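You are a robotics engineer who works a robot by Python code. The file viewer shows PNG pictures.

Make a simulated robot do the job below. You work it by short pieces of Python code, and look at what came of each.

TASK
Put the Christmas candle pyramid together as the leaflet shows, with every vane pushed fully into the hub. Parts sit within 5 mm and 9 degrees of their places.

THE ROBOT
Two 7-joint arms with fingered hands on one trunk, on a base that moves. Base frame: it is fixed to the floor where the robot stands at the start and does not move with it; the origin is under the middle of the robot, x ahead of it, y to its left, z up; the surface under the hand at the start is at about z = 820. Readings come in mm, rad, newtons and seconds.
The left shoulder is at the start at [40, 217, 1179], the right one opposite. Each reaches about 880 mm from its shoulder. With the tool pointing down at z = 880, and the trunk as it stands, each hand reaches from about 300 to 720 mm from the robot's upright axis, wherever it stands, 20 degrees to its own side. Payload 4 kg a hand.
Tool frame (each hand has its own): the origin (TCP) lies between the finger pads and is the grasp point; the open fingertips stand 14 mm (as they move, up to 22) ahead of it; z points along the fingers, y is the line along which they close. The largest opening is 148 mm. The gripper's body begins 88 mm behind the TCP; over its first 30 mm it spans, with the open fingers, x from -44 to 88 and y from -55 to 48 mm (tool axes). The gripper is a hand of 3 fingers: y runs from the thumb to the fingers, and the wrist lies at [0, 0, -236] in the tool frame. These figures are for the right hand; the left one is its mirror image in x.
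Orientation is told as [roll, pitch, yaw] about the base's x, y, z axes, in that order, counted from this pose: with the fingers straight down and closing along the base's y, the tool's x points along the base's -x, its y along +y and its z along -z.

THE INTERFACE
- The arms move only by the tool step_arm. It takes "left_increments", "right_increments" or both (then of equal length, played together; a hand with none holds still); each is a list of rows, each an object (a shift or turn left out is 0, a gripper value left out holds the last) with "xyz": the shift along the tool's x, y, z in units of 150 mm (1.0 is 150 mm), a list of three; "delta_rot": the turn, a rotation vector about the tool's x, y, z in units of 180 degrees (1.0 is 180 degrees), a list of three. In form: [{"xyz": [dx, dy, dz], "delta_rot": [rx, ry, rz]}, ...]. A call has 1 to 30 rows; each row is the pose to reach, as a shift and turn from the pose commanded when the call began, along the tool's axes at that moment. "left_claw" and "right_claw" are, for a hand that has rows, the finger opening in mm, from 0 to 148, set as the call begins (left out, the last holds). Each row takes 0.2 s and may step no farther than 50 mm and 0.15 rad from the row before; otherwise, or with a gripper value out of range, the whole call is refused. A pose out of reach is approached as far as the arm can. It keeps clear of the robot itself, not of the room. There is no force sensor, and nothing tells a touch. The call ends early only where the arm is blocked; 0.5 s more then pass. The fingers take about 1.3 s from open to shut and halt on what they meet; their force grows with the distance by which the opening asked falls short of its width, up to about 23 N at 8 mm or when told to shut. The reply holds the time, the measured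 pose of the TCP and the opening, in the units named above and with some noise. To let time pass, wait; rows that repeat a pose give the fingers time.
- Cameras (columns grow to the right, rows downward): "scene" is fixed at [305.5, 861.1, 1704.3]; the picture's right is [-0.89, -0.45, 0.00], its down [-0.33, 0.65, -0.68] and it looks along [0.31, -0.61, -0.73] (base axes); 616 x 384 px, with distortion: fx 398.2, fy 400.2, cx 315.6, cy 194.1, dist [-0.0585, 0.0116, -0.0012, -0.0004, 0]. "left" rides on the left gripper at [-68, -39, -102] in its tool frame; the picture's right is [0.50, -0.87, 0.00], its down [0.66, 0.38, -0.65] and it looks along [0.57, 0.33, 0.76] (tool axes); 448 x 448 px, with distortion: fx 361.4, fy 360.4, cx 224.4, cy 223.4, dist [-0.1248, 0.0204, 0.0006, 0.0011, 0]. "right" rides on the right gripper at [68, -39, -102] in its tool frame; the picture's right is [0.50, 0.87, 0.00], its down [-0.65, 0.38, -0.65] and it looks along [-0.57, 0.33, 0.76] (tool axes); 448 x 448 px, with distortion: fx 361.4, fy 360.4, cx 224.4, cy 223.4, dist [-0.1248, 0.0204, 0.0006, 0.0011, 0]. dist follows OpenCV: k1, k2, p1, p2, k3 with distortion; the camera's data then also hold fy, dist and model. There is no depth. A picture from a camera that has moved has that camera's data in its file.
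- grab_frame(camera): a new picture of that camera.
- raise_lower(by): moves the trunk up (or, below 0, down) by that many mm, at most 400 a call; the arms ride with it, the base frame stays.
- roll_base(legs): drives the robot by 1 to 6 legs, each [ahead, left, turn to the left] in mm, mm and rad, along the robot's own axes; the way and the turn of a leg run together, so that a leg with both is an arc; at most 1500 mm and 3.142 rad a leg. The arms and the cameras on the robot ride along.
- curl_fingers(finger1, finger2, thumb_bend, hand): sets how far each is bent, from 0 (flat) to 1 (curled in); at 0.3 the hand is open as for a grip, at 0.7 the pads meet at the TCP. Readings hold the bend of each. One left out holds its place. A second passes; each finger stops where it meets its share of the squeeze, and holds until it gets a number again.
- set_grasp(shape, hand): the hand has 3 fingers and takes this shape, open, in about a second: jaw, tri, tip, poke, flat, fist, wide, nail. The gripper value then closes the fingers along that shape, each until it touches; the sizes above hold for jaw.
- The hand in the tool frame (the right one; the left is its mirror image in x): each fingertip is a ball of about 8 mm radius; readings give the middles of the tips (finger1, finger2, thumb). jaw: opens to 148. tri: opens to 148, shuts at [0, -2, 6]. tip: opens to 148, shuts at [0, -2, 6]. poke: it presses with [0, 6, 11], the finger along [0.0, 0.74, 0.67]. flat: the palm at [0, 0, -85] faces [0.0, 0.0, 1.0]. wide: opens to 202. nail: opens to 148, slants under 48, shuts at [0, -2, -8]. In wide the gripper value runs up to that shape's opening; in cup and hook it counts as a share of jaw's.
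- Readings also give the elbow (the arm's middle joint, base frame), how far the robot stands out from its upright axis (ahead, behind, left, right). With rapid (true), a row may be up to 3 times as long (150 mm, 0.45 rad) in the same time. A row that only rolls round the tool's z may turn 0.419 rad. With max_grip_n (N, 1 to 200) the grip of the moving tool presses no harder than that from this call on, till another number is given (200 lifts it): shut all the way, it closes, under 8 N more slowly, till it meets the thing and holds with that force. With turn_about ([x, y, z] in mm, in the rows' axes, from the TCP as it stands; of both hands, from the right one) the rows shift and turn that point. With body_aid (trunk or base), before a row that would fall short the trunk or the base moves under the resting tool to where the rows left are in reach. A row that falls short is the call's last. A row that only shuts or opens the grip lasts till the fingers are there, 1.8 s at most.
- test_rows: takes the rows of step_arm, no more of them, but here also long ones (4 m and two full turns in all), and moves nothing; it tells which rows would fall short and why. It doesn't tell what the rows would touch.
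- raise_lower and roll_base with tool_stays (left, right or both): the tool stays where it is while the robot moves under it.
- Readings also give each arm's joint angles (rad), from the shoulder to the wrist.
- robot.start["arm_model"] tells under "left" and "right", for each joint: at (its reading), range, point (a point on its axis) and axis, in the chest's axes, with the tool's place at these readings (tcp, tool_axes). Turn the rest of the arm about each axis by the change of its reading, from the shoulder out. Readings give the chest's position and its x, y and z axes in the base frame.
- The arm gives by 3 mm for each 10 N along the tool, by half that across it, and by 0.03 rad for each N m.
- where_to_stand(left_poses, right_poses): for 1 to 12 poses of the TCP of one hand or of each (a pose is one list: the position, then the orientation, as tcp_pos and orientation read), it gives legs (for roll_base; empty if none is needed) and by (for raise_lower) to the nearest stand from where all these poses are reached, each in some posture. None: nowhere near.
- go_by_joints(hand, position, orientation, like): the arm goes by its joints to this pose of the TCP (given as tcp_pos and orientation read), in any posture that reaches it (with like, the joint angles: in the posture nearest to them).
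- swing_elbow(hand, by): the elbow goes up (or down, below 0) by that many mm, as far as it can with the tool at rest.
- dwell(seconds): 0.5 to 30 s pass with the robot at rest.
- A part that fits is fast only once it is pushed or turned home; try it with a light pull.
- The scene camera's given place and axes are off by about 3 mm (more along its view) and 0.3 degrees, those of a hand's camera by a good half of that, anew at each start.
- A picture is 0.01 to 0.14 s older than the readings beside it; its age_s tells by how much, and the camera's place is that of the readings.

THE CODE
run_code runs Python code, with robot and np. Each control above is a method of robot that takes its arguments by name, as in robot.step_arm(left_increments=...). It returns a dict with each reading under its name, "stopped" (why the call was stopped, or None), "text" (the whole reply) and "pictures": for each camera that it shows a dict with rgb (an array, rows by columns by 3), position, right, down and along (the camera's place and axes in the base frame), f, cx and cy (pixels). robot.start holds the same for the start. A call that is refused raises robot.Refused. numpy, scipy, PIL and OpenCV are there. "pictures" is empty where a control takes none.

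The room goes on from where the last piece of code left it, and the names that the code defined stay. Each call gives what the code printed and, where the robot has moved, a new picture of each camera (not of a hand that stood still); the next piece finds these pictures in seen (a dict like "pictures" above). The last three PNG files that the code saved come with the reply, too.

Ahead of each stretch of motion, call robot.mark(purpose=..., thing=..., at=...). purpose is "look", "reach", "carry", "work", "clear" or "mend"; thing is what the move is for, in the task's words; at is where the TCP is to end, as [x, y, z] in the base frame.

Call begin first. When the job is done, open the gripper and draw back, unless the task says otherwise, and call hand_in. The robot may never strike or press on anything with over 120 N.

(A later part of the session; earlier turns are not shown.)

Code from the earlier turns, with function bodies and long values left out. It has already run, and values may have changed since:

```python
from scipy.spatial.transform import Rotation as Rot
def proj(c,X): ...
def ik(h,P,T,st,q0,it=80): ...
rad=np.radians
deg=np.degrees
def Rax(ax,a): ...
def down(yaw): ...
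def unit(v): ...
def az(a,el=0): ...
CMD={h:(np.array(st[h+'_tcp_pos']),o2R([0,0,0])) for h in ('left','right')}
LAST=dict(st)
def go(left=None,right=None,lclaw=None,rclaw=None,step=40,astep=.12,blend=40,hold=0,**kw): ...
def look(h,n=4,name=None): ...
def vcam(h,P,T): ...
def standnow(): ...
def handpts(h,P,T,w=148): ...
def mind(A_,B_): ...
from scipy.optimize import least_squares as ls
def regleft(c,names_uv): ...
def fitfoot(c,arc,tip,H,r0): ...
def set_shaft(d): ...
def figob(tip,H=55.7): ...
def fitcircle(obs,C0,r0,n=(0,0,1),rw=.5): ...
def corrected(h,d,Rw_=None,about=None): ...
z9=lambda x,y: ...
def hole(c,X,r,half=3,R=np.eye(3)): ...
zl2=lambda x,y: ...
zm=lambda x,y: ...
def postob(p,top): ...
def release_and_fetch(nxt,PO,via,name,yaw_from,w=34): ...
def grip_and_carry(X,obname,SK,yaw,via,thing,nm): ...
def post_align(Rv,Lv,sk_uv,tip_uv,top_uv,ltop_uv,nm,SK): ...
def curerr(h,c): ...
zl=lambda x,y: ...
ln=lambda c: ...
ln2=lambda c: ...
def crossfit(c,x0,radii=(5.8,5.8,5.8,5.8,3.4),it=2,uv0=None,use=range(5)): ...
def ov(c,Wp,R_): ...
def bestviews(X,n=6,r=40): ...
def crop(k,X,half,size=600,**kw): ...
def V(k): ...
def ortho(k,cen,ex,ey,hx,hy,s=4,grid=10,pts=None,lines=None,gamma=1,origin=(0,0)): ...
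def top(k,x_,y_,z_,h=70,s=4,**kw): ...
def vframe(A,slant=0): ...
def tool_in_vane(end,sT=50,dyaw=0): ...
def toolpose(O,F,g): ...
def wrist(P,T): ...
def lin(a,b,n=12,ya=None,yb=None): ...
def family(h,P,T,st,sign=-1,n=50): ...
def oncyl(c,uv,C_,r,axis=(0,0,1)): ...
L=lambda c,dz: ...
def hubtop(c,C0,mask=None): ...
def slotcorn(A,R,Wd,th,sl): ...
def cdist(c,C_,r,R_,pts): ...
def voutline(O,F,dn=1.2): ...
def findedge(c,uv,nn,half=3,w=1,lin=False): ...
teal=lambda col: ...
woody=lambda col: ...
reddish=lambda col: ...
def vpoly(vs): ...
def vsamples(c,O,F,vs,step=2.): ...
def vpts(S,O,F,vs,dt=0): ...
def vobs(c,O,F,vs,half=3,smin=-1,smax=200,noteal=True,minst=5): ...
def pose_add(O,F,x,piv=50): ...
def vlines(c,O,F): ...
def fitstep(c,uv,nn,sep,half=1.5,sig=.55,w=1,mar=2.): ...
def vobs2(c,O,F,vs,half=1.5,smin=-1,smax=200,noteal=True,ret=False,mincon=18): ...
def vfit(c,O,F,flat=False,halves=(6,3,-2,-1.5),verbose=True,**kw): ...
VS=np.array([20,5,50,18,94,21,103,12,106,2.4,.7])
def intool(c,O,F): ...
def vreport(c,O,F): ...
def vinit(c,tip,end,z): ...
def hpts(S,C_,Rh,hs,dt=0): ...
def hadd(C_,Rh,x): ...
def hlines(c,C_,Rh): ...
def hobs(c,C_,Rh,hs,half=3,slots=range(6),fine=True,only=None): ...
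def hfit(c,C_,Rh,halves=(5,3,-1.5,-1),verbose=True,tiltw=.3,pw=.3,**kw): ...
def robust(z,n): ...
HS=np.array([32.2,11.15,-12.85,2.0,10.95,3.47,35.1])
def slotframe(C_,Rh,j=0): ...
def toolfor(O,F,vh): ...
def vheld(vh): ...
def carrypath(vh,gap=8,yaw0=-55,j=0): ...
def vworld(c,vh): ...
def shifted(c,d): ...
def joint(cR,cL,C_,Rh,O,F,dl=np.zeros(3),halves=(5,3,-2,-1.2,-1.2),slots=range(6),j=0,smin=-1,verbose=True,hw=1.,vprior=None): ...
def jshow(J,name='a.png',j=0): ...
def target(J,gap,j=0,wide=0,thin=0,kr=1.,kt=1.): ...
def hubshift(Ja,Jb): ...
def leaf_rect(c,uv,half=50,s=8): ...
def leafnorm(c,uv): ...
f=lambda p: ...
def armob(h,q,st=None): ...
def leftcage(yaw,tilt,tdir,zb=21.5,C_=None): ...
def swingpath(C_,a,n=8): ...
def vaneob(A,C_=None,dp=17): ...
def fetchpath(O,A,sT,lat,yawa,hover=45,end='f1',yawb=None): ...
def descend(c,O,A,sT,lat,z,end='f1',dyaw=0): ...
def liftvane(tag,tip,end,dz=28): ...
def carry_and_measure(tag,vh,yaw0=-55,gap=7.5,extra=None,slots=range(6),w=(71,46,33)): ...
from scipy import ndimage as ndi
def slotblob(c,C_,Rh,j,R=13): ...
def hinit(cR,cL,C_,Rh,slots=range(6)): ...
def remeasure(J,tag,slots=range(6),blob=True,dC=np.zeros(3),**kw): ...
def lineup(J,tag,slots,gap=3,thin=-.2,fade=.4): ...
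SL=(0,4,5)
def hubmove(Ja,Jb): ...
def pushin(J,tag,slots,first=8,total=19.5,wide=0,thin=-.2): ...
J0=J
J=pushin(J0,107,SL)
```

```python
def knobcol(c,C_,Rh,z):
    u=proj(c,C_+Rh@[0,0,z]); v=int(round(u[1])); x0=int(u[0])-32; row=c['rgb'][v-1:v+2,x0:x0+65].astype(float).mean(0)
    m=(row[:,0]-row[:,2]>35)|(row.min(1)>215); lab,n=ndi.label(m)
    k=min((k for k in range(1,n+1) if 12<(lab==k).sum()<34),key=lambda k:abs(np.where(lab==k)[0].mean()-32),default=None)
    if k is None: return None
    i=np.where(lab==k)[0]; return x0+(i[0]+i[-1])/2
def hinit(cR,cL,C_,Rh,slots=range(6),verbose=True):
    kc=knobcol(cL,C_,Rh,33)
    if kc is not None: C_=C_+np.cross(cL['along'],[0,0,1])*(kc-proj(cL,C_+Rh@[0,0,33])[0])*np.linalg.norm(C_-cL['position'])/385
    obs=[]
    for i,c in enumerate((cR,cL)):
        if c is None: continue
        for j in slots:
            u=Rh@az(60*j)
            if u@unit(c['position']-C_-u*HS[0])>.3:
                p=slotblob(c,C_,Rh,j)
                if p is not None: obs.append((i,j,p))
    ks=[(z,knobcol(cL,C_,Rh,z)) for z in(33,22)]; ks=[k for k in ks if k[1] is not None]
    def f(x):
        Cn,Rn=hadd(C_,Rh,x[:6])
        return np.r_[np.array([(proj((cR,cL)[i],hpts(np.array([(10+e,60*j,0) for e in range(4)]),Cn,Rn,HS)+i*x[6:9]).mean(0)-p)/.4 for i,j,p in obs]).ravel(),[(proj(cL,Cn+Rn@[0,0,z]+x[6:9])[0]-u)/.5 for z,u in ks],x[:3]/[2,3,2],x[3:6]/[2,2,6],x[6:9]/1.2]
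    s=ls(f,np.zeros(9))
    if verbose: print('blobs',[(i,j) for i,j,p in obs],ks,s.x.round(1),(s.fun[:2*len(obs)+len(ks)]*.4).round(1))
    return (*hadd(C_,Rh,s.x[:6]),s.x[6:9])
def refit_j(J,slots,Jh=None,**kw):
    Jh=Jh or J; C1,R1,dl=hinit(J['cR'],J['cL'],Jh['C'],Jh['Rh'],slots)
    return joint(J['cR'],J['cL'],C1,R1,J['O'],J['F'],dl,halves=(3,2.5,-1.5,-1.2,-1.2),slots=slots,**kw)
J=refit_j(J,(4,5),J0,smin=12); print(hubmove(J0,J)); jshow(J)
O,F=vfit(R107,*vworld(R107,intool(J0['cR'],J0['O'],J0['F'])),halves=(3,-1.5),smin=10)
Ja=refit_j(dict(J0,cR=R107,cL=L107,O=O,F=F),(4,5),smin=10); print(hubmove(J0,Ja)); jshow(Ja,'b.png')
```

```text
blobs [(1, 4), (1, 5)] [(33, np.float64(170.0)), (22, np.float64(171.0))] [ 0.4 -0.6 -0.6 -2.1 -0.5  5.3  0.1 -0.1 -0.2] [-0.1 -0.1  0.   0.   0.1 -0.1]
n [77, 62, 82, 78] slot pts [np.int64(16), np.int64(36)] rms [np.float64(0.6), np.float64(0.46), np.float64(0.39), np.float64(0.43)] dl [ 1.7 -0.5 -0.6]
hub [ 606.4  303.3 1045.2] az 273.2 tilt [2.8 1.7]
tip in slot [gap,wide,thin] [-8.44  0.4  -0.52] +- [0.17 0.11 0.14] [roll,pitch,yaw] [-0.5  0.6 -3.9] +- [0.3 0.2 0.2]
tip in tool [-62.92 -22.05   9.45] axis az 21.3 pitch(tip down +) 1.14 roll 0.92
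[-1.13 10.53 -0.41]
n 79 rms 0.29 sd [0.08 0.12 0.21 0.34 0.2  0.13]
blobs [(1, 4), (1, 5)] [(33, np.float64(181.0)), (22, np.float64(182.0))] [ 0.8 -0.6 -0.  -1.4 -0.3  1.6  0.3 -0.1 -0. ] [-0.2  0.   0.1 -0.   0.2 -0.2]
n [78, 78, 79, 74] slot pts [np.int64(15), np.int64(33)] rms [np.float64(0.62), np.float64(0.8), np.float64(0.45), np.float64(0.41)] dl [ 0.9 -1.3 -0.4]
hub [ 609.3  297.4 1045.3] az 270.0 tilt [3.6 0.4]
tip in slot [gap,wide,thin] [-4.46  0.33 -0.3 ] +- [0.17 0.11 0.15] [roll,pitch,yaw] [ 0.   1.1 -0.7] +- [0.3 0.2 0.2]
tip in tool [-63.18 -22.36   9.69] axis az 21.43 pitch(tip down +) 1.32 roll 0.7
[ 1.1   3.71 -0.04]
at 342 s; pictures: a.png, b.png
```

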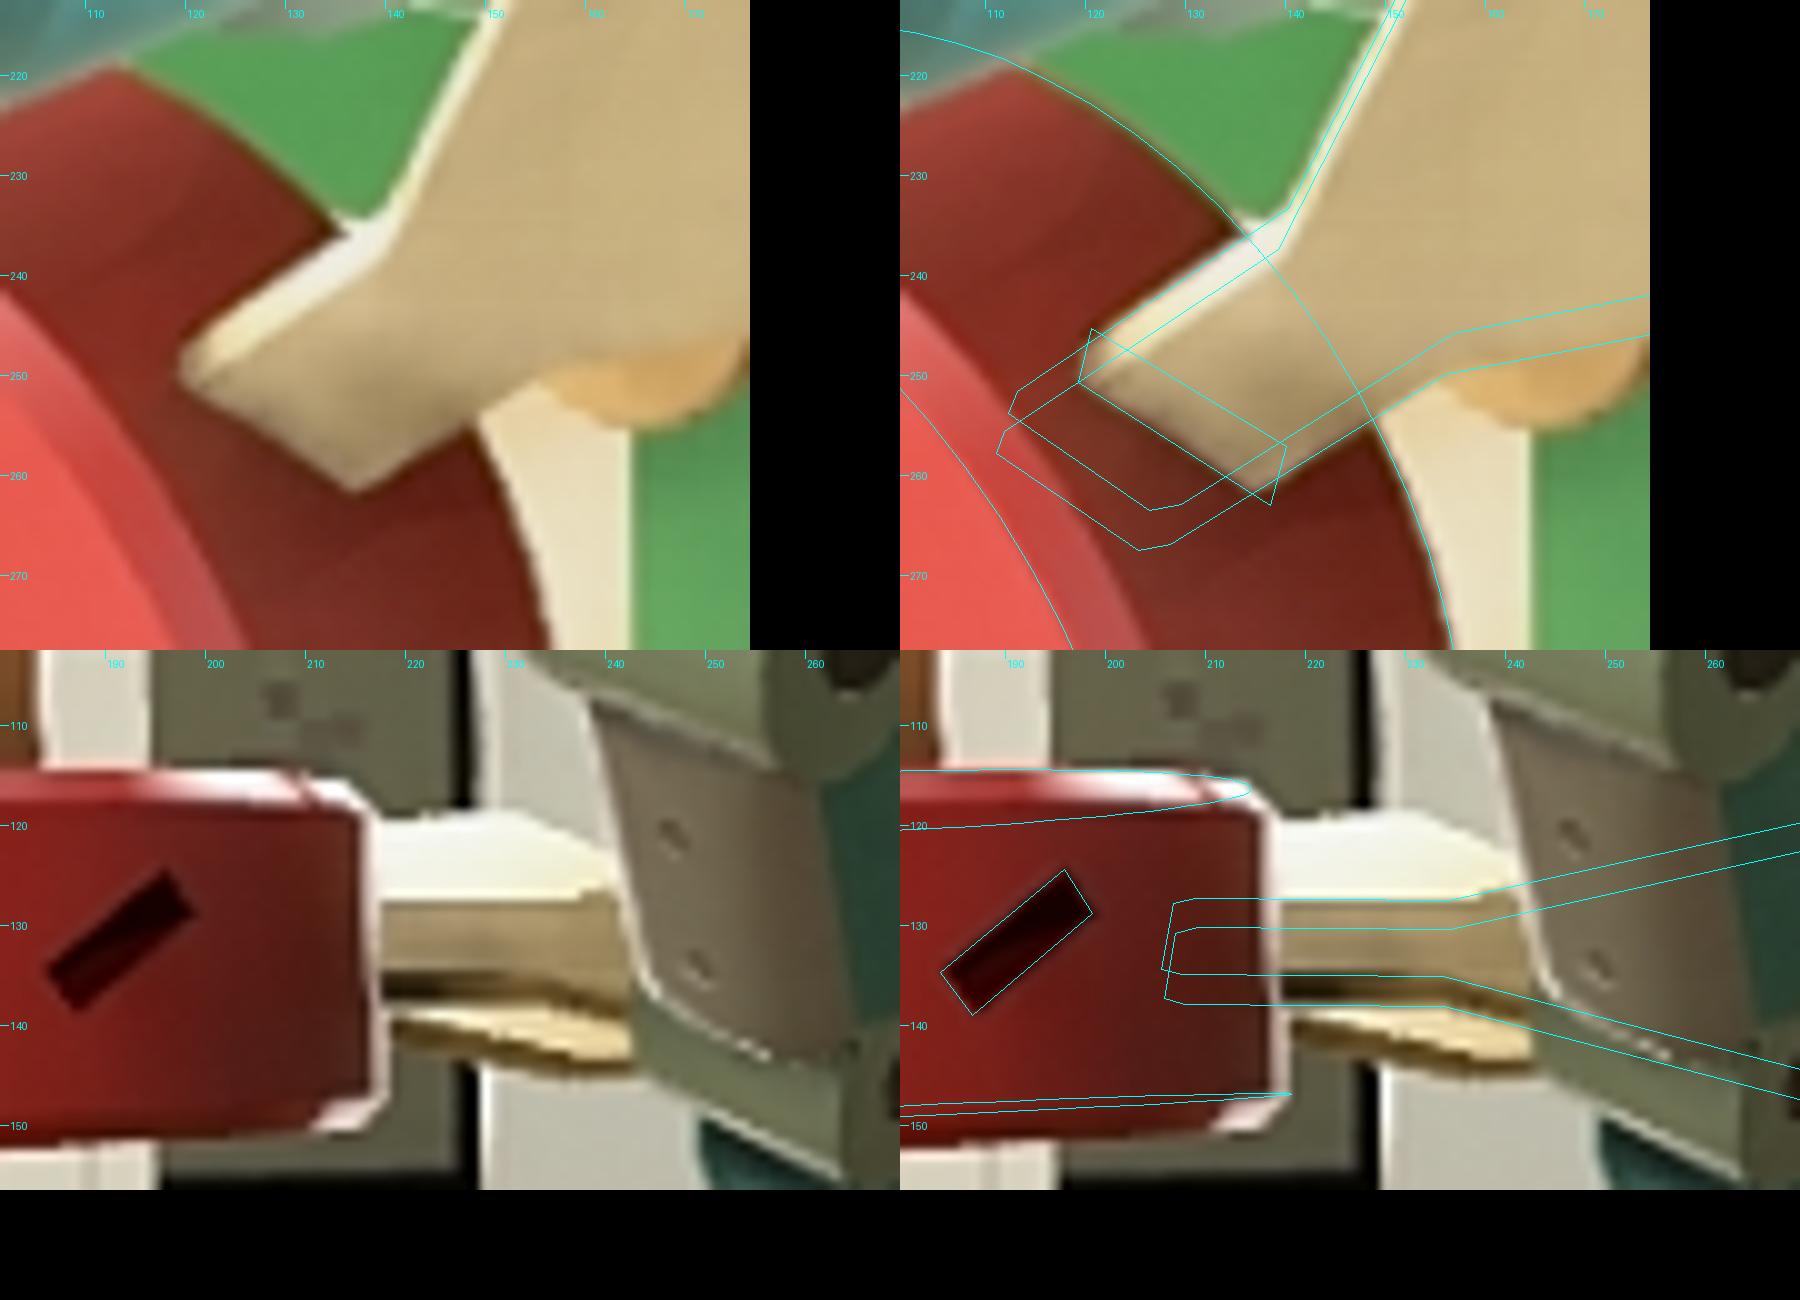

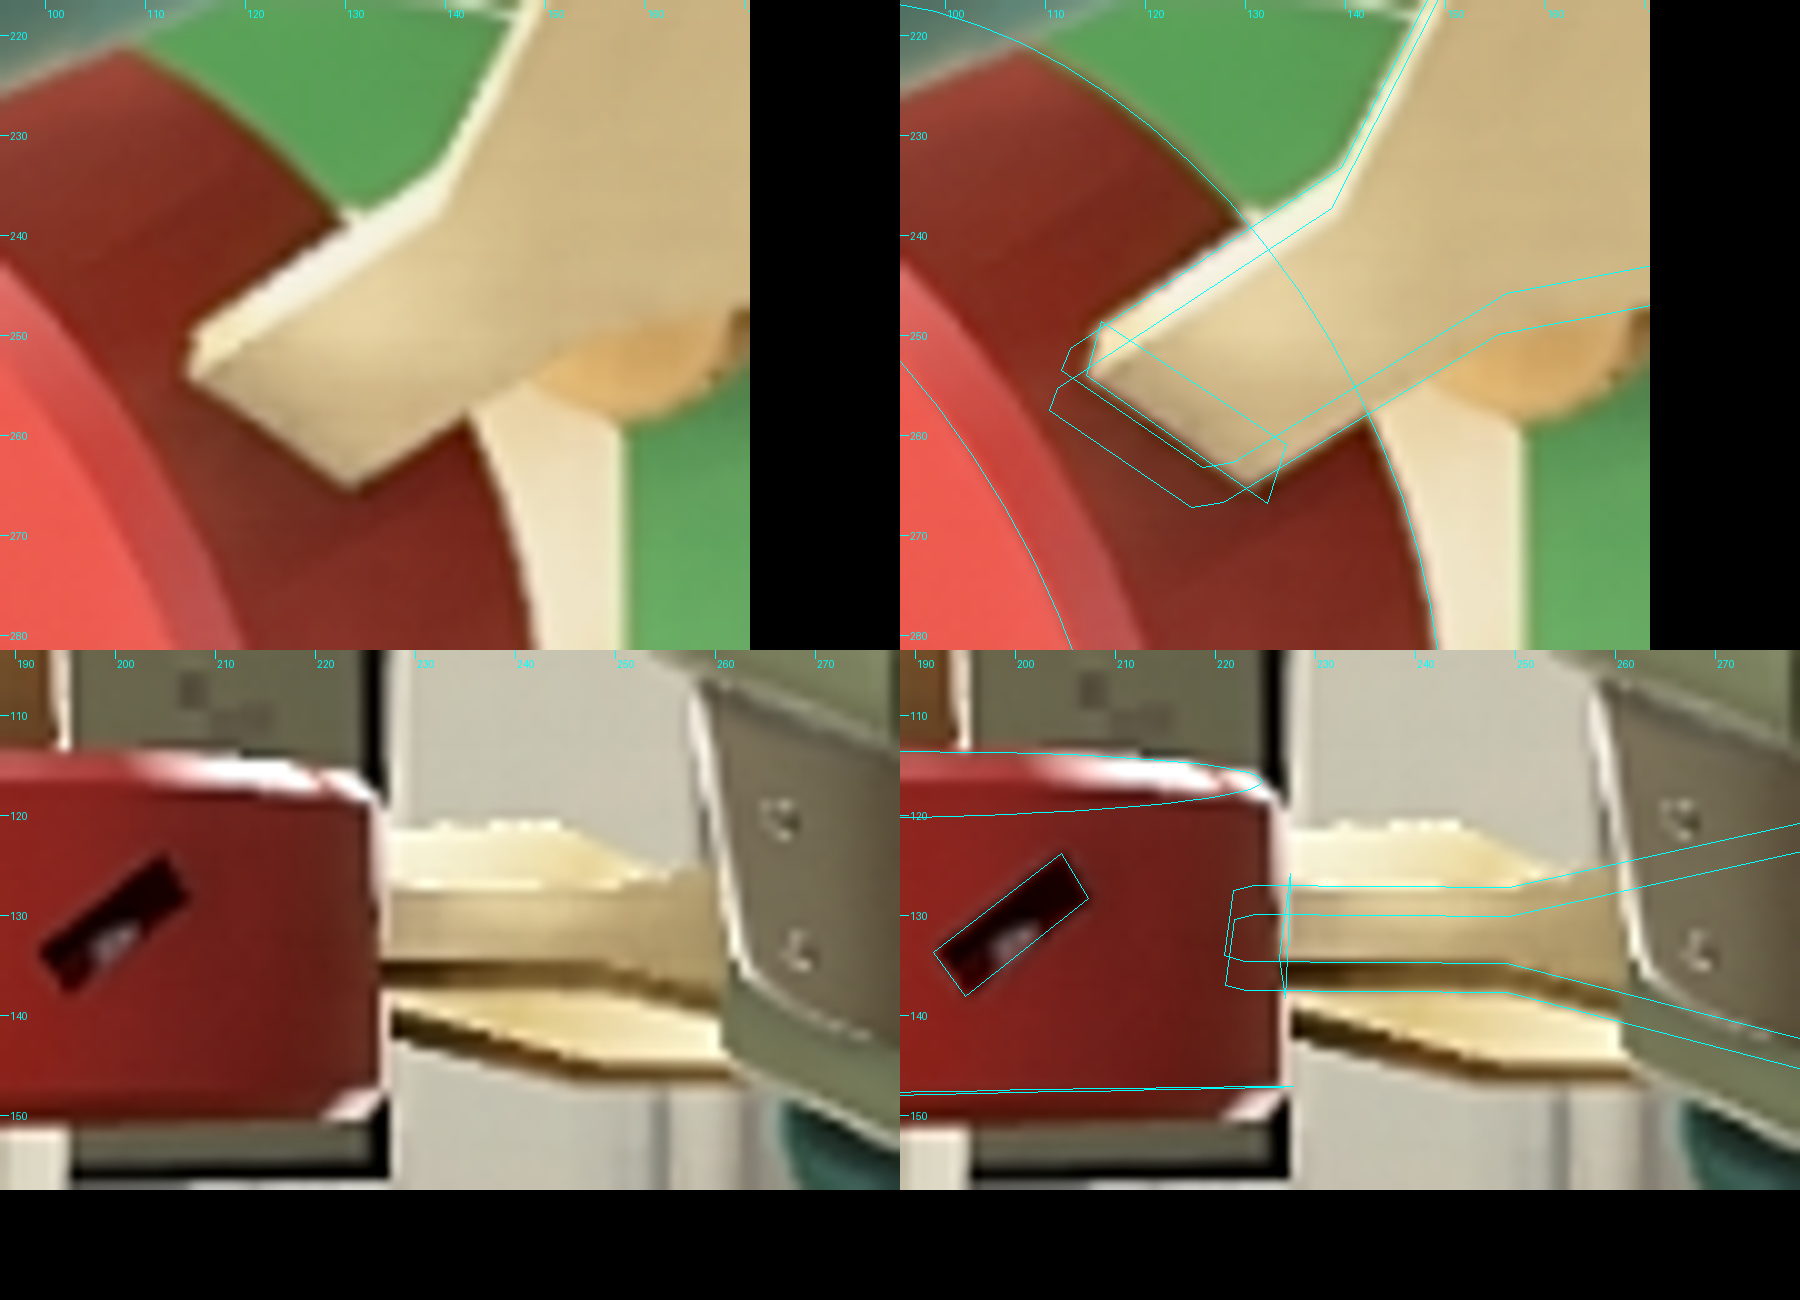

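```python
def single(cR,C_,Rh,O,F,slots,smin=-1,zsd=None,verbose=True,halves=(2.5,-1.5,-1.2,-1.2),tsd=2):
    C0,Rh0=C_.copy(),Rh.copy()
    for hf in halves:
        ob=[vobs(cR,O,F,VS,hf,smin=smin) if hf>0 else vobs2(cR,O,F,VS,-hf,smin=smin),hobs(cR,C_,Rh,HS,abs(hf),slots,hf<0)]; n=sum(len(o[0]) for o in ob)
        def f(x):
            Cn,Rn=hadd(C_,Rh,x[:6]); On,Fn=pose_add(O,F,x[6:12]); r=[]
            for i,(S,p,nn) in enumerate(ob):
                X=vpts(S,On,Fn,VS) if i==0 else hpts(S,Cn,Rn,HS)
                sg=np.where((X-On)@Fn[:,0]>25,.4,.3) if i==0 else np.where(S[:,0]>=10,.25,.4)
                r.append(((proj(cR,X)-p)*nn).sum(1)/sg)
            return np.r_[np.concatenate(r),(Cn-C0)/[2,2,zsd or 2],deg(Rot.from_matrix(Rn@Rh0.T).as_rotvec())/[tsd,tsd,5]]
        s=ls(f,np.zeros(12),loss=lambda z:robust(z,n)); C_,Rh=hadd(C_,Rh,s.x[:6]); O,F=pose_add(O,F,s.x[6:12])
    def rel(x):
        M,Fs=slotframe(*hadd(C_,Rh,x[:6])); On,Fn=pose_add(O,F,x[6:12]); return np.r_[Fs.T@(On-M),deg(Rot.from_matrix(Fs.T@Fn).as_rotvec())]
    e=rel(np.zeros(12)); Jm=np.array([(rel(v*.01)-e)/.01 for v in np.eye(12)]).T; sd=np.sqrt(np.diag(Jm@np.linalg.inv(s.jac.T@s.jac)@Jm.T))
    if verbose: print('single: hub',C_.round(1),deg(Rh[:2,2]).round(1),'tip',e[:3].round(2),'+-',sd[:3].round(2),e[3:].round(1))
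    return dict(C=C_,Rh=Rh,O=O,F=F,e=e,cR=cR)
for cR,cL in((R104,L104),(R105,L105),(R106,L106)):
    O,F=vfit(cR,*vworld(cR,intool(J0['cR'],J0['O'],J0['F'])),halves=(3,-1.5),verbose=False)
    C1,R1,dl=hinit(cR,cL,J0['C'],J0['Rh'],SL,False); Jx=joint(cR,cL,C1,R1,O,F,dl,halves=(3,2.5,-1.5,-1.2,-1.2),slots=SL,verbose=False); print('joint',Jx['C'].round(1),deg(Jx['Rh'][:2,2]).round(1),Jx['e'].round(2))
    single(cR,Jx['C'],Jx['Rh'],O,F,SL)
```

```text
joint [ 609.3  293.9 1046.3] [ 3.5 -1.1] [10.28 -1.14 -0.2  -0.05 -0.87 -1.42]
single: hub [ 609.4  293.4 1047. ] [ 3.2 -1.5] tip [ 9.66 -1.47 -0.77] +- [0.36 0.21 0.33] [-1.1 -0.7 -1.3]
joint [ 607.9  291.1 1045.6] [ 3.4 -1.1] [ 3.39 -1.46 -0.97 -0.3  -0.08 -0.04]
single: hub [ 608.   291.1 1045.7] [ 3.3 -1.2] tip [ 3.29 -1.5  -1.04] +- [0.36 0.23 0.32] [-0.6  0.  -0. ]
joint [ 608.7  293.5 1045.5] [ 3.2 -1.1] [ 0.72 -0.38 -0.34 -0.33  0.22  0.12]
single: hub [ 608.8  293.3 1045.9] [ 3.1 -1.3] tip [ 0.53 -0.51 -0.43] +- [0.4  0.28 0.34] [-0.2  0.1  0.2]
at 342 s; pictures: none, as the robot has not moved
```

```python
KN=np.array([606.3,292.3,1045.])
def knobob(C_): return np.array([[*(C_+[0,0,z]),r] for z,r in((14,9.3),(17,9.3),(20,9.3),(22,9.0),(34,7.3),(38,4.5))])
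def rotorob(C_): return np.array([[*(C_+r*az(a)+[0,0,h-4]),4] for r,h in((15,12),(23,12),(29,12),(40,6),(52,10),(64,13),(80,14),(100,15),(115,14)) for a in range(0,360,5)])
def leftV(yaw,tilt,tdir,r=14,zmin=24.5,gap=1.5):
    T=Rax(az(tdir+90),tilt)@down(yaw); balls=np.array([T@[r*np.cos(rad(a)),r*np.sin(rad(a)),5.7] for a in(30,150,270)])
    z=KN[2]+zmin-balls[:,2].min(); front=np.argsort(balls[:,1])[:2]
    prof=np.array([(11,9.3),(24,9.3),(28,6),(30,6),(34,7.5),(43,1)]); zz=np.linspace(11,43,65); rr=np.interp(zz,*prof.T)
    def dist(p): return np.hypot(np.hypot(*(p-KN)[:2])-rr,p[2]-KN[2]-zz).min()-9.3
    s=ls(lambda x:[dist(np.r_[x,z]+balls[k])-gap for k in front],KN[:2]+21*az(yaw+270)[:2]); P=np.r_[s.x,z]
    return P,T,[(deg(np.arctan2(*(P+balls[k]-KN)[[1,0]])).round(),(P+balls[k]-KN)[2].round(1)) for k in front]
vh=intool(J0['cR'],J0['O'],J0['F']); qR=np.array(LAST['right_joint angles'])
def rposes(vh): return [toolfor(KN+az(A)*(32.2+g),vframe(A,35),vh) for A,g in((270,8),(270,-21),(285,-20),(300,-20),(315,-20),(330,-20),(335,-20))]
def seen_by(c,X,H):
    d=X-c['position']; L_=np.linalg.norm(d); d/=L_; t=np.clip((H[:,:3]-c['position'])@d,0,L_); m=t>35
    return (np.linalg.norm(c['position']+t[m,None]*d-H[m,:3],axis=1)-H[m,3]).min()
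for yaw,tilt,tdir in[(180,12,150),(195,12,150),(200,12,170),(205,15,150),(200,18,150),(200,10,130)]:
    P,T,fr=leftV(yaw,tilt,tdir); H=handpts('left',P,T,12); c=vcam('left',P,T)
    q,e,ea=ik('left',P,T,standnow(),[1.3,-.2,-.9,.9,1.8,-2.1,-.5])
    print(yaw,tilt,tdir,P.round(1),fr,'rotor',mind(H,rotorob(KN)).round(1),'right',[mind(H,handpts('right',*p,[76,46,33])).round() for p in rposes(vh)],'q',q,round(e,1))
    print('     view',[(proj(c,KN+az(270)*r_).round().tolist(),seen_by(c,KN+az(270)*r_,H).round()) for r_ in(35,50,65,80)])
```

```text
180 12 150 [ 604.3  315.3 1076.5] [(np.float64(130.0), np.float64(24.5)), (np.float64(55.0), np.float64(28.9))] rotor 4.0 right [np.float64(65.0), np.float64(39.0), np.float64(37.0), np.float64(29.0), np.float64(21.0), np.float64(15.0), np.float64(13.0)] q [ 1.34 -0.18 -0.91  0.9   1.77 -2.16 -0.71] 0.0
     view [([121.0, 193.0], np.float64(-8.0)), ([99.0, 204.0], np.float64(-9.0)), ([79.0, 213.0], np.float64(-10.0)), ([60.0, 222.0], np.float64(-8.0))]
195 12 150 [ 598.5  313.9 1077.1] [(np.float64(146.0), np.float64(25.8)), (np.float64(70.0), np.float64(29.4))] rotor 5.1 right [np.float64(56.0), np.float64(31.0), np.float64(43.0), np.float64(39.0), np.float64(30.0), np.float64(22.0), np.float64(19.0)] q [ 1.34 -0.16 -0.94  0.95  1.8  -2.17 -0.41] 0.0
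     view [([116.0, 177.0], np.float64(-7.0)), ([89.0, 182.0], np.float64(-6.0)), ([63.0, 187.0], np.float64(-4.0)), ([39.0, 191.0], np.float64(-3.0))]
200 12 170 [ 596.5  313.2 1076.5] [(np.float64(150.0), np.float64(24.5)), (np.float64(75.0), np.float64(28.9))] rotor 4.0 right [np.float64(50.0), np.float64(24.0), np.float64(36.0), np.float64(39.0), np.float64(31.0), np.float64(24.0), np.float64(21.0)] q [ 1.32 -0.14 -0.99  1.05  1.77 -2.17 -0.26] 0.1
     view [([107.0, 177.0], np.float64(-6.0)), ([78.0, 181.0], np.float64(-4.0)), ([50.0, 185.0], np.float64(-2.0)), ([23.0, 190.0], np.float64(-1.0))]
205 15 150 [ 594.7  311.5 1078. ] [(np.float64(159.0), np.float64(27.2)), (np.float64(80.0), np.float64(30.8))] rotor 4.8 right [np.float64(51.0), np.float64(25.0), np.float64(37.0), np.float64(46.0), np.float64(38.0), np.float64(30.0), np.float64(28.0)] q [ 1.31 -0.11 -0.94  1.05  1.81 -2.14 -0.21] 0.1
     view [([118.0, 160.0], np.float64(-3.0)), ([88.0, 160.0], np.float64(-0.0)), ([60.0, 161.0], np.float64(2.0)), ([34.0, 161.0], np.float64(4.0))]
200 18 150 [ 596.1  312.8 1078.2] [(np.float64(153.0), np.float64(27.1)), (np.float64(75.0), np.float64(31.9))] rotor 4.8 right [np.float64(54.0), np.float64(28.0), np.float64(41.0), np.float64(45.0), np.float64(38.0), np.float64(30.0), np.float64(28.0)] q [ 1.28 -0.09 -0.91  1.1   1.79 -2.1  -0.32] 0.1
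     view [([119.0, 160.0], np.float64(-3.0)), ([91.0, 162.0], np.float64(-1.0)), ([65.0, 164.0], np.float64(1.0)), ([40.0, 166.0], np.float64(3.0))]
200 10 130 [ 597.7  313.5 1077.4] [(np.float64(150.0), np.float64(27.2)), (np.float64(73.0), np.float64(28.6))] rotor 5.1 right [np.float64(57.0), np.float64(31.0), np.float64(42.0), np.float64(42.0), np.float64(33.0), np.float64(23.0), np.float64(20.0)] q [ 1.38 -0.21 -0.94  0.8   1.86 -2.2  -0.37] 0.2
     view [([118.0, 172.0], np.float64(-6.0)), ([90.0, 175.0], np.float64(-4.0)), ([64.0, 177.0], np.float64(-2.0)), ([39.0, 179.0], np.float64(-0.0))]
at 342 s; pictures: none, as the robot has not moved
```

```python
res=[]
RP=[handpts('right',*p,[76,46,33]) for p in rposes(vh)]; RO=rotorob(KN); cRv=vcam('right',*rposes(vh)[0]); dR=unit(KN+az(270)*36-cRv['position'])
for yaw in list(range(30,100,10))+list(range(140,220,10))+list(range(270,340,10)):
  for tilt,tdir in[(10,150),(10,190),(18,110),(18,150),(18,190),(26,120),(26,150)]:
    base=((yaw-60+60)//120)*120+60
    T=Rax(az(tdir+90),tilt)@down(yaw); r=14; balls=np.array([T@[r*np.cos(rad(a)),r*np.sin(rad(a)),5.7] for a in(30,150,270)])
    z=KN[2]+24.5-balls[:,2].min(); front=np.argsort(balls[:,1])[:2]
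    prof=np.array([(11,9.3),(24,9.3),(28,6),(30,6),(34,7.5),(43,1)]); zz=np.linspace(11,43,65); rr=np.interp(zz,*prof.T)
    dist=lambda p:np.hypot(np.hypot(*(p-KN)[:2])-rr,p[2]-KN[2]-zz).min()-9.3
    s=ls(lambda x:[dist(np.r_[x,z]+balls[k])-1.5 for k in front],KN[:2]+21*az(yaw-base+90)[:2]); P=np.r_[s.x,z]
    fa=sorted((round(deg(np.arctan2(*(P+balls[k]-KN)[[1,0]]))),round((P+balls[k]-KN)[2])) for k in front)
    if not(fa[0][0]<84 and fa[1][0]>96) or max(f[1] for f in fa)>34: continue
    H=handpts('left',P,T,12); c=vcam('left',P,T)
    vis=[(seen_by(c,KN+az(270)*r_,H) if (10<proj(c,KN+az(270)*r_)).all() else -20) for r_ in(42,52,62,75)]
    n=unit(np.cross(KN+az(270)*45-c['position'],[0,1,0])); sens=abs(n@dR)*361/np.linalg.norm(KN+az(270)*45-c['position'])
    res.append((round(min(vis[:3]),1),yaw,tilt,tdir,fa,np.round(vis).tolist(),round(sens,2),round(min(mind(H,h) for h in RP)),round(np.linalg.norm(wrist(P,T)-[-12,160,1292])),round(mind(H,RO))))
res.sort(key=lambda x:-x[0])
for r_ in res[:40]: print(r_)
```

```text
(np.float64(6.1), 90, 10, 150, [(83, 29), (160, 27)], [6.0, 7.0, 8.0, 8.0], np.float64(0.22), 23, 596, 5)
(np.float64(5.7), 80, 18, 190, [(77, 32), (152, 24)], [6.0, 6.0, 6.0, 3.0], np.float64(0.15), 15, 554, 4)
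(np.float64(5.2), 90, 18, 150, [(83, 32), (163, 28)], [5.0, 8.0, 9.0, 9.0], np.float64(0.09), 24, 574, 5)
(np.float64(4.7), 150, 10, 190, [(23, 28), (98, 24)], [5.0, 6.0, 5.0, 4.0], np.float64(0.37), 5, 606, 4)
(np.float64(4.4), 210, 26, 120, [(78, 34), (162, 34)], [4.0, 6.0, 8.0, 11.0], np.float64(0.93), 33, 606, 4)
(np.float64(4.2), 80, 10, 190, [(75, 29), (150, 24)], [4.0, 5.0, 5.0, 2.0], np.float64(0.32), 17, 587, 4)
(np.float64(4.0), 150, 18, 190, [(24, 30), (100, 24)], [4.0, 5.0, 4.0, 3.0], np.float64(0.53), 9, 572, 4)
(np.float64(3.4), 80, 18, 150, [(75, 32), (153, 27)], [3.0, 4.0, 4.0, 4.0], np.float64(0.22), 28, 577, 5)
(np.float64(3.3), 150, 10, 150, [(24, 29), (100, 24)], [3.0, 4.0, 5.0, 5.0], np.float64(0.37), 8, 617, 4)
(np.float64(2.7), 80, 10, 150, [(74, 29), (150, 26)], [3.0, 3.0, 3.0, 3.0], np.float64(0.35), 20, 600, 5)
(np.float64(1.7), 200, 26, 120, [(69, 34), (152, 33)], [2.0, 3.0, 4.0, 6.0], np.float64(0.92), 31, 609, 4)
(np.float64(1.6), 70, 18, 190, [(67, 32), (141, 24)], [2.0, 2.0, 2.0, -1.0], np.float64(0.27), 20, 557, 4)
(np.float64(1.5), 210, 18, 150, [(83, 32), (163, 28)], [2.0, 4.0, 6.0, 7.0], np.float64(1.0), 24, 574, 5)
(np.float64(1.3), 70, 26, 150, [(69, 34), (143, 26)], [1.0, 1.0, 1.0, 0.0], np.float64(0.21), 30, 560, 5)
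(np.float64(0.9), 160, 10, 190, [(34, 28), (109, 24)], [1.0, 2.0, 2.0, -1.0], np.float64(0.52), 6, 602, 4)
(np.float64(0.3), 150, 18, 150, [(27, 32), (101, 24)], [0.0, 1.0, 2.0, 3.0], np.float64(0.52), 17, 594, 4)
(np.float64(0.1), 70, 10, 190, [(64, 29), (140, 24)], [0.0, 1.0, 0.0, -2.0], np.float64(0.44), 12, 591, 4)
(np.float64(0.0), 160, 18, 190, [(35, 31), (111, 24)], [0.0, 1.0, 1.0, -2.0], np.float64(0.67), 12, 568, 4)
(np.float64(-0.2), 160, 10, 150, [(35, 29), (110, 24)], [-0.0, -0.0, 1.0, 1.0], np.float64(0.51), 8, 614, 4)
(np.float64(-0.2), 210, 18, 110, [(77, 30), (161, 32)], [-0.0, 2.0, 5.0, 7.0], np.float64(0.82), 30, 623, 4)
(np.float64(-0.7), 70, 18, 150, [(67, 32), (143, 26)], [0.0, 0.0, -1.0, -1.0], np.float64(0.34), 23, 580, 5)
(np.float64(-0.8), 90, 18, 110, [(77, 30), (161, 32)], [-1.0, 2.0, 4.0, 5.0], np.float64(0.31), 30, 623, 4)
(np.float64(-1.1), 70, 10, 150, [(64, 28), (140, 25)], [-0.0, -1.0, -1.0, -2.0], np.float64(0.48), 15, 604, 5)
(np.float64(-1.1), 150, 18, 110, [(27, 32), (103, 26)], [-1.0, 1.0, 1.0, 2.0], np.float64(0.38), 13, 642, 5)
(np.float64(-1.5), 210, 10, 150, [(83, 29), (160, 27)], [-1.0, 0.0, 2.0, 4.0], np.float64(0.89), 23, 596, 5)
(np.float64(-2.3), 80, 18, 110, [(67, 31), (153, 31)], [-2.0, -1.0, 0.0, 0.0], np.float64(0.45), 24, 626, 4)
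(np.float64(-2.3), 200, 18, 150, [(75, 32), (153, 27)], [-2.0, -1.0, 1.0, 2.0], np.float64(0.97), 28, 577, 5)
(np.float64(-2.4), 190, 26, 150, [(69, 34), (143, 26)], [-2.0, -1.0, -1.0, -0.0], np.float64(1.04), 30, 560, 5)
(np.float64(-2.9), 60, 18, 190, [(56, 32), (131, 24)], [-2.0, -2.0, -3.0, -5.0], np.float64(0.37), 16, 561, 4)
(np.float64(-3.0), 170, 10, 190, [(44, 28), (119, 24)], [-3.0, -3.0, -3.0, -4.0], np.float64(0.64), 7, 599, 4)
(np.float64(-3.1), 200, 18, 110, [(67, 31), (153, 31)], [-3.0, -1.0, 1.0, 2.0], np.float64(0.79), 24, 626, 4)
(np.float64(-3.3), 90, 26, 120, [(78, 34), (162, 34)], [-3.0, -1.0, 1.0, 4.0], np.float64(0.19), 33, 606, 4)
(np.float64(-3.3), 160, 18, 150, [(37, 32), (112, 24)], [-3.0, -3.0, -2.0, -2.0], np.float64(0.66), 17, 591, 4)
(np.float64(-3.6), 30, 18, 110, [(27, 32), (103, 26)], [-4.0, -2.0, 1.0, 3.0], np.float64(0.78), 13, 642, 5)
(np.float64(-3.6), 60, 26, 150, [(61, 34), (132, 24)], [-1.0, -2.0, -4.0, -4.0], np.float64(0.3), 27, 564, 4)
(np.float64(-3.6), 160, 18, 110, [(35, 32), (113, 27)], [-4.0, -3.0, -3.0, -3.0], np.float64(0.52), 12, 639, 5)
(np.float64(-4.1), 170, 18, 190, [(46, 32), (121, 24)], [-4.0, -4.0, -3.0, -5.0], np.float64(0.78), 14, 565, 4)
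(np.float64(-4.3), 80, 26, 120, [(69, 34), (152, 33)], [-4.0, -3.0, -1.0, 1.0], np.float64(0.33), 31, 609, 4)
(np.float64(-4.3), 170, 10, 150, [(45, 28), (120, 24)], [-4.0, -4.0, -4.0, -4.0], np.float64(0.63), 9, 611, 4)
(np.float64(-4.4), 60, 10, 190, [(54, 29), (129, 24)], [-3.0, -4.0, -4.0, -6.0], np.float64(0.54), 9, 595, 4)
at 342 s; pictures: none, as the robot has not moved
```

```python
prof=np.array([(11,9.3),(24,9.3),(28,6),(30,6),(34,7.5),(43,1)]); zz=np.linspace(11,43,65); rr=np.interp(zz,*prof.T)
kdist=lambda p:np.hypot(np.hypot(*(p-KN)[:2])-rr,p[2]-KN[2]-zz).min()-9.3
def leftB(yaw,tilt,tdir,r=13,caz=86,zmin=23.,gap=1.5):
    T=Rax(az(tdir+90),tilt)@down(yaw); balls=np.array([T@[r*np.cos(rad(a)),r*np.sin(rad(a)),5.7] for a in(30,150,270)])
    z=KN[2]+zmin-balls[:,2].min(); k=np.argmax(balls[:,0])
    d=ls(lambda x:[kdist(np.r_[(KN+az(caz)*x[0])[:2],z+balls[k,2]])-gap],[20.]).x[0]
    P=np.r_[(KN+az(caz)*d-balls[k])[:2],z]
    return P,T,[(round(deg(np.arctan2(*(P+b-KN)[[1,0]]))),round((P+b-KN)[2]),round(kdist(P+b),1)) for b in balls]
res=[]
for yaw in(205,212,220,228):
  for tilt in(10,14,18):
    for tdir in(125,150,175):
      for r in(13,18):
        P,T,fa=leftB(yaw,tilt,tdir,r); H=handpts('left',P,T,2*r-16); c=vcam('left',P,T)
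        if min(f[2] for f in fa)<.8: continue
        vis=[(seen_by(c,KN+az(270)*r_,H) if (10<proj(c,KN+az(270)*r_)).all() else -20) for r_ in(38,50,62,75)]
        n=unit(np.cross(KN+az(270)*45-c['position'],[0,1,0])); sens=abs(n@dR)*361/np.linalg.norm(KN+az(270)*45-c['position'])
        res.append((round(float(min(vis[:3])),1),yaw,tilt,tdir,r,[tuple(map(float,f)) for f in fa],np.round(vis).tolist(),round(float(sens),2),round(min(mind(H,h) for h in RP)),round(np.linalg.norm(wrist(P,T)-[-12,160,1292]))))
res.sort(key=lambda x:-x[0])
for r_ in res[:24]: print(r_)
```

```text
(4.0, 228, 18, 150, 18, [(86.0, 32.0, 1.5), (-165.0, 30.0, 3.1), (140.0, 23.0, 18.2)], [4.0, 8.0, 12.0, 16.0], 1.02, 15, 568)
(3.6, 228, 18, 175, 18, [(86.0, 33.0, 1.5), (-165.0, 27.0, 1.1), (139.0, 23.0, 18.4)], [4.0, 8.0, 12.0, 15.0], 1.11, 7, 550)
(3.0, 228, 18, 125, 18, [(86.0, 30.0, 1.5), (-167.0, 32.0, 3.7), (140.0, 23.0, 18.6)], [3.0, 6.0, 10.0, 14.0], 0.9, 21, 597)
(1.9, 228, 14, 150, 18, [(86.0, 30.0, 1.5), (-165.0, 29.0, 2.4), (140.0, 23.0, 18.7)], [2.0, 6.0, 10.0, 14.0], 0.97, 15, 579)
(1.8, 228, 14, 175, 18, [(86.0, 30.0, 1.5), (-164.0, 26.0, 1.4), (139.0, 23.0, 18.7)], [2.0, 6.0, 10.0, 13.0], 1.05, 9, 565)
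(1.1, 228, 14, 125, 18, [(86.0, 29.0, 1.5), (-169.0, 30.0, 3.1), (139.0, 23.0, 19.5)], [1.0, 6.0, 10.0, 13.0], 0.88, 21, 601)
(0.9, 228, 10, 175, 18, [(86.0, 28.0, 1.5), (-168.0, 25.0, 1.1), (138.0, 23.0, 19.8)], [1.0, 5.0, 9.0, 12.0], 0.98, 12, 581)
(0.6, 212, 18, 125, 13, [(86.0, 29.0, 1.5), (159.0, 29.0, 1.5), (122.0, 23.0, 15.1)], [1.0, 4.0, 6.0, 9.0], 0.91, 30, 602)
(0.6, 228, 10, 150, 18, [(86.0, 28.0, 1.5), (-168.0, 27.0, 1.7), (138.0, 23.0, 19.8)], [1.0, 5.0, 9.0, 13.0], 0.93, 16, 591)
(0.3, 220, 18, 150, 18, [(86.0, 32.0, 1.5), (-174.0, 29.0, 4.7), (134.0, 23.0, 20.2)], [0.0, 4.0, 7.0, 10.0], 1.02, 17, 569)
(0.1, 220, 18, 175, 18, [(86.0, 32.0, 1.5), (-175.0, 25.0, 3.1), (133.0, 23.0, 20.5)], [0.0, 4.0, 7.0, 9.0], 1.1, 9, 550)
(-0.2, 228, 10, 125, 18, [(86.0, 27.0, 1.5), (-170.0, 28.0, 2.0), (138.0, 23.0, 20.2)], [-0.0, 5.0, 9.0, 12.0], 0.86, 19, 606)
(-0.3, 212, 14, 125, 13, [(86.0, 28.0, 1.5), (157.0, 28.0, 1.2), (122.0, 23.0, 16.0)], [-0.0, 3.0, 5.0, 7.0], 0.88, 29, 607)
(-0.4, 220, 18, 125, 18, [(86.0, 31.0, 1.5), (-175.0, 32.0, 6.2), (135.0, 23.0, 20.1)], [-0.0, 2.0, 6.0, 9.0], 0.91, 21, 597)
(-1.4, 220, 14, 175, 18, [(86.0, 30.0, 1.5), (-175.0, 25.0, 3.5), (133.0, 23.0, 20.8)], [-1.0, 2.0, 5.0, 8.0], 1.04, 10, 565)
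(-1.6, 205, 18, 150, 13, [(86.0, 30.0, 1.5), (156.0, 26.0, 2.0), (118.0, 23.0, 16.1)], [-2.0, 1.0, 3.0, 4.0], 1.0, 26, 574)
(-1.8, 212, 10, 125, 13, [(86.0, 26.0, 1.5), (156.0, 26.0, 1.0), (121.0, 23.0, 16.6)], [-2.0, 1.0, 4.0, 6.0], 0.85, 28, 612)
(-1.8, 220, 14, 150, 18, [(86.0, 30.0, 1.5), (-174.0, 28.0, 4.4), (134.0, 23.0, 20.6)], [-2.0, 2.0, 5.0, 9.0], 0.98, 16, 579)
(-2.3, 205, 18, 175, 13, [(86.0, 29.0, 1.5), (153.0, 23.0, 1.7), (117.0, 23.0, 16.9)], [-2.0, -0.0, 1.0, 2.0], 1.07, 19, 556)
(-2.4, 205, 18, 125, 13, [(86.0, 30.0, 1.5), (155.0, 28.0, 3.1), (118.0, 23.0, 16.2)], [-2.0, 0.0, 2.0, 4.0], 0.9, 31, 603)
(-2.6, 220, 10, 150, 18, [(86.0, 28.0, 1.5), (-178.0, 26.0, 4.1), (133.0, 23.0, 21.8)], [-3.0, 1.0, 4.0, 7.0], 0.93, 17, 591)
(-2.6, 220, 14, 125, 18, [(86.0, 29.0, 1.5), (-177.0, 30.0, 5.3), (134.0, 23.0, 21.2)], [-3.0, 1.0, 5.0, 8.0], 0.89, 21, 601)
(-3.0, 220, 10, 175, 18, [(86.0, 28.0, 1.5), (-178.0, 24.0, 3.6), (133.0, 23.0, 22.0)], [-3.0, 1.0, 4.0, 7.0], 0.98, 13, 581)
(-3.3, 205, 14, 150, 13, [(86.0, 28.0, 1.5), (153.0, 25.0, 2.4), (118.0, 23.0, 17.1)], [-3.0, -1.0, 1.0, 3.0], 0.95, 27, 585)
at 342 s; pictures: none, as the robot has not moved
```

```python
import inspect
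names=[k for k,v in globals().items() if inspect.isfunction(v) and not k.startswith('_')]
print(names)
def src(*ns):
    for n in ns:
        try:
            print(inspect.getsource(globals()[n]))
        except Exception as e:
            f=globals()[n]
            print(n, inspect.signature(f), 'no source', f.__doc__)
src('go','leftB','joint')
```

```text
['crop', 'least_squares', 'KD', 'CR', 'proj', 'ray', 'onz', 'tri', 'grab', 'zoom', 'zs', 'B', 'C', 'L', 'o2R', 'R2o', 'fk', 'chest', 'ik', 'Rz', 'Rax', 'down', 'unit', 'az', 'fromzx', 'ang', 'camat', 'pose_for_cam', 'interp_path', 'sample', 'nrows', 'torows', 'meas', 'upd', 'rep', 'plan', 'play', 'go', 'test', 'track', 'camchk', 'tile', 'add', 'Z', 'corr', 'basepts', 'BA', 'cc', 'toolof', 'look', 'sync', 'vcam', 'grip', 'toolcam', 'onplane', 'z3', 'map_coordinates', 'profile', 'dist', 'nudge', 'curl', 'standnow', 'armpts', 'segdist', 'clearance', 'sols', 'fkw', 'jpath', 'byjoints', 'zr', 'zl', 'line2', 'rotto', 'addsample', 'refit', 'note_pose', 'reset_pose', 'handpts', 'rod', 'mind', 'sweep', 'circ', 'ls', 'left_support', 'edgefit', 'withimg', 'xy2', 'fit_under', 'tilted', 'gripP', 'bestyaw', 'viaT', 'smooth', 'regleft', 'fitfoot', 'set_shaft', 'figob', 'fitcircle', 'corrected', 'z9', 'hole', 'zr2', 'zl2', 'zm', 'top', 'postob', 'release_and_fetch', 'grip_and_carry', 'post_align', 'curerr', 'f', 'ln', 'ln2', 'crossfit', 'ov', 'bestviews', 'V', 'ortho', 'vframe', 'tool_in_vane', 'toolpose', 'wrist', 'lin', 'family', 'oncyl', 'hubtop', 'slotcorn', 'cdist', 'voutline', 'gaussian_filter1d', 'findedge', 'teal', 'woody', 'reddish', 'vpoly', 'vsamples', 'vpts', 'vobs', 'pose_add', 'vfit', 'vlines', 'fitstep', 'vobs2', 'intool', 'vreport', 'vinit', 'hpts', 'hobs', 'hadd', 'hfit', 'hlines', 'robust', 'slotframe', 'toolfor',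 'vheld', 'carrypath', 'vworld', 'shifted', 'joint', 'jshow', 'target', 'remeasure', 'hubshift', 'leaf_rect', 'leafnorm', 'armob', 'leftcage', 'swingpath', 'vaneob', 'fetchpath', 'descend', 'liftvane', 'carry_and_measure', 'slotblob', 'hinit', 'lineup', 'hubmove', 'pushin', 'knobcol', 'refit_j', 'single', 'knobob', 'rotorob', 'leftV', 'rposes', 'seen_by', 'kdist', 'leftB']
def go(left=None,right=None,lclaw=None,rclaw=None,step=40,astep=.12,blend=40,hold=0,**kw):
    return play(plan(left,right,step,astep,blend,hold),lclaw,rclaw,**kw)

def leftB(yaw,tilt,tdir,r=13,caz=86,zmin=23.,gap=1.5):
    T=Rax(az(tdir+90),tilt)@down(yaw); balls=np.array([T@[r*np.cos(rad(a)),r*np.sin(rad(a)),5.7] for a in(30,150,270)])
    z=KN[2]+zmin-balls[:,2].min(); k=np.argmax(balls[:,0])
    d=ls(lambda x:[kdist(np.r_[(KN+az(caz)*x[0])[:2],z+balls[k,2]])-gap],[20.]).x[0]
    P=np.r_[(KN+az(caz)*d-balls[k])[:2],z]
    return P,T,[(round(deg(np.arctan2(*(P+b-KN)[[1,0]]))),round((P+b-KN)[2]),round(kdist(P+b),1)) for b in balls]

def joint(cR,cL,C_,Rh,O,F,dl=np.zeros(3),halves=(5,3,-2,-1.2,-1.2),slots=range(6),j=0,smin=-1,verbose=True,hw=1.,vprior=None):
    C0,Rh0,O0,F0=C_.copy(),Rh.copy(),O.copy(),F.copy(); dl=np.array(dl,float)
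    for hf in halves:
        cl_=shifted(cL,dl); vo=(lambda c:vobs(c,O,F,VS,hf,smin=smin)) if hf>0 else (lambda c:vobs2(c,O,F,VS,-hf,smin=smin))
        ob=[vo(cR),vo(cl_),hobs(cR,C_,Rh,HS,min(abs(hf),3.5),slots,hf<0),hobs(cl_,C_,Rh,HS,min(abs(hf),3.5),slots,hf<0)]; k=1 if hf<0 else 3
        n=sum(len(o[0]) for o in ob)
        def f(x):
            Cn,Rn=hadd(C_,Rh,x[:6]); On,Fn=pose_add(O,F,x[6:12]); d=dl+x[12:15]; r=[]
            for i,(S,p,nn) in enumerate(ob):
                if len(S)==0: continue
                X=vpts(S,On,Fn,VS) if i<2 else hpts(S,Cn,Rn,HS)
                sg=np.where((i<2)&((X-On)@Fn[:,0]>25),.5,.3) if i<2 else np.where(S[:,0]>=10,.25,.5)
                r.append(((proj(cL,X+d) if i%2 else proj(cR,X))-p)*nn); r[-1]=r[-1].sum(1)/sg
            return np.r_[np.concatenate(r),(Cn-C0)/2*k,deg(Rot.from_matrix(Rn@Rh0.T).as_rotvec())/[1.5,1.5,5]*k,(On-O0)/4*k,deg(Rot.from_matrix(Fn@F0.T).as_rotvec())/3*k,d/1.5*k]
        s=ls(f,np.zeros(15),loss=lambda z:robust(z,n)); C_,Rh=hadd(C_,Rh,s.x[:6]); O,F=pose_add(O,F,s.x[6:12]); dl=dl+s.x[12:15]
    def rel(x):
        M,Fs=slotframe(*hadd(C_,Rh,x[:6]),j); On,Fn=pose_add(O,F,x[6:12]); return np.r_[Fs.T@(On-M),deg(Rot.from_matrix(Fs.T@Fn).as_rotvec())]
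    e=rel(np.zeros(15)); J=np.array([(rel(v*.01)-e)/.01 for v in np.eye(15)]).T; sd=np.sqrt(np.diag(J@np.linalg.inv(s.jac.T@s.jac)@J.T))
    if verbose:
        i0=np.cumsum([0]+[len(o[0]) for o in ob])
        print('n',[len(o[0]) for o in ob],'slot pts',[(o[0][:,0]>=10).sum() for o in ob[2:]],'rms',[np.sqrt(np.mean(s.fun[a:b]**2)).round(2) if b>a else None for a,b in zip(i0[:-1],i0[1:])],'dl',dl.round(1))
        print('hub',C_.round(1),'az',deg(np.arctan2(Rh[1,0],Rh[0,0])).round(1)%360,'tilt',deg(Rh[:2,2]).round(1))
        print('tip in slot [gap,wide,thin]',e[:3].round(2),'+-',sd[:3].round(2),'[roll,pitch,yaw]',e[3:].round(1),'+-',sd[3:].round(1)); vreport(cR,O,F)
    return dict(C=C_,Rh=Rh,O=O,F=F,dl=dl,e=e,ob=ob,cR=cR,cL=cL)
at 342 s; pictures: none, as the robot has not moved
```

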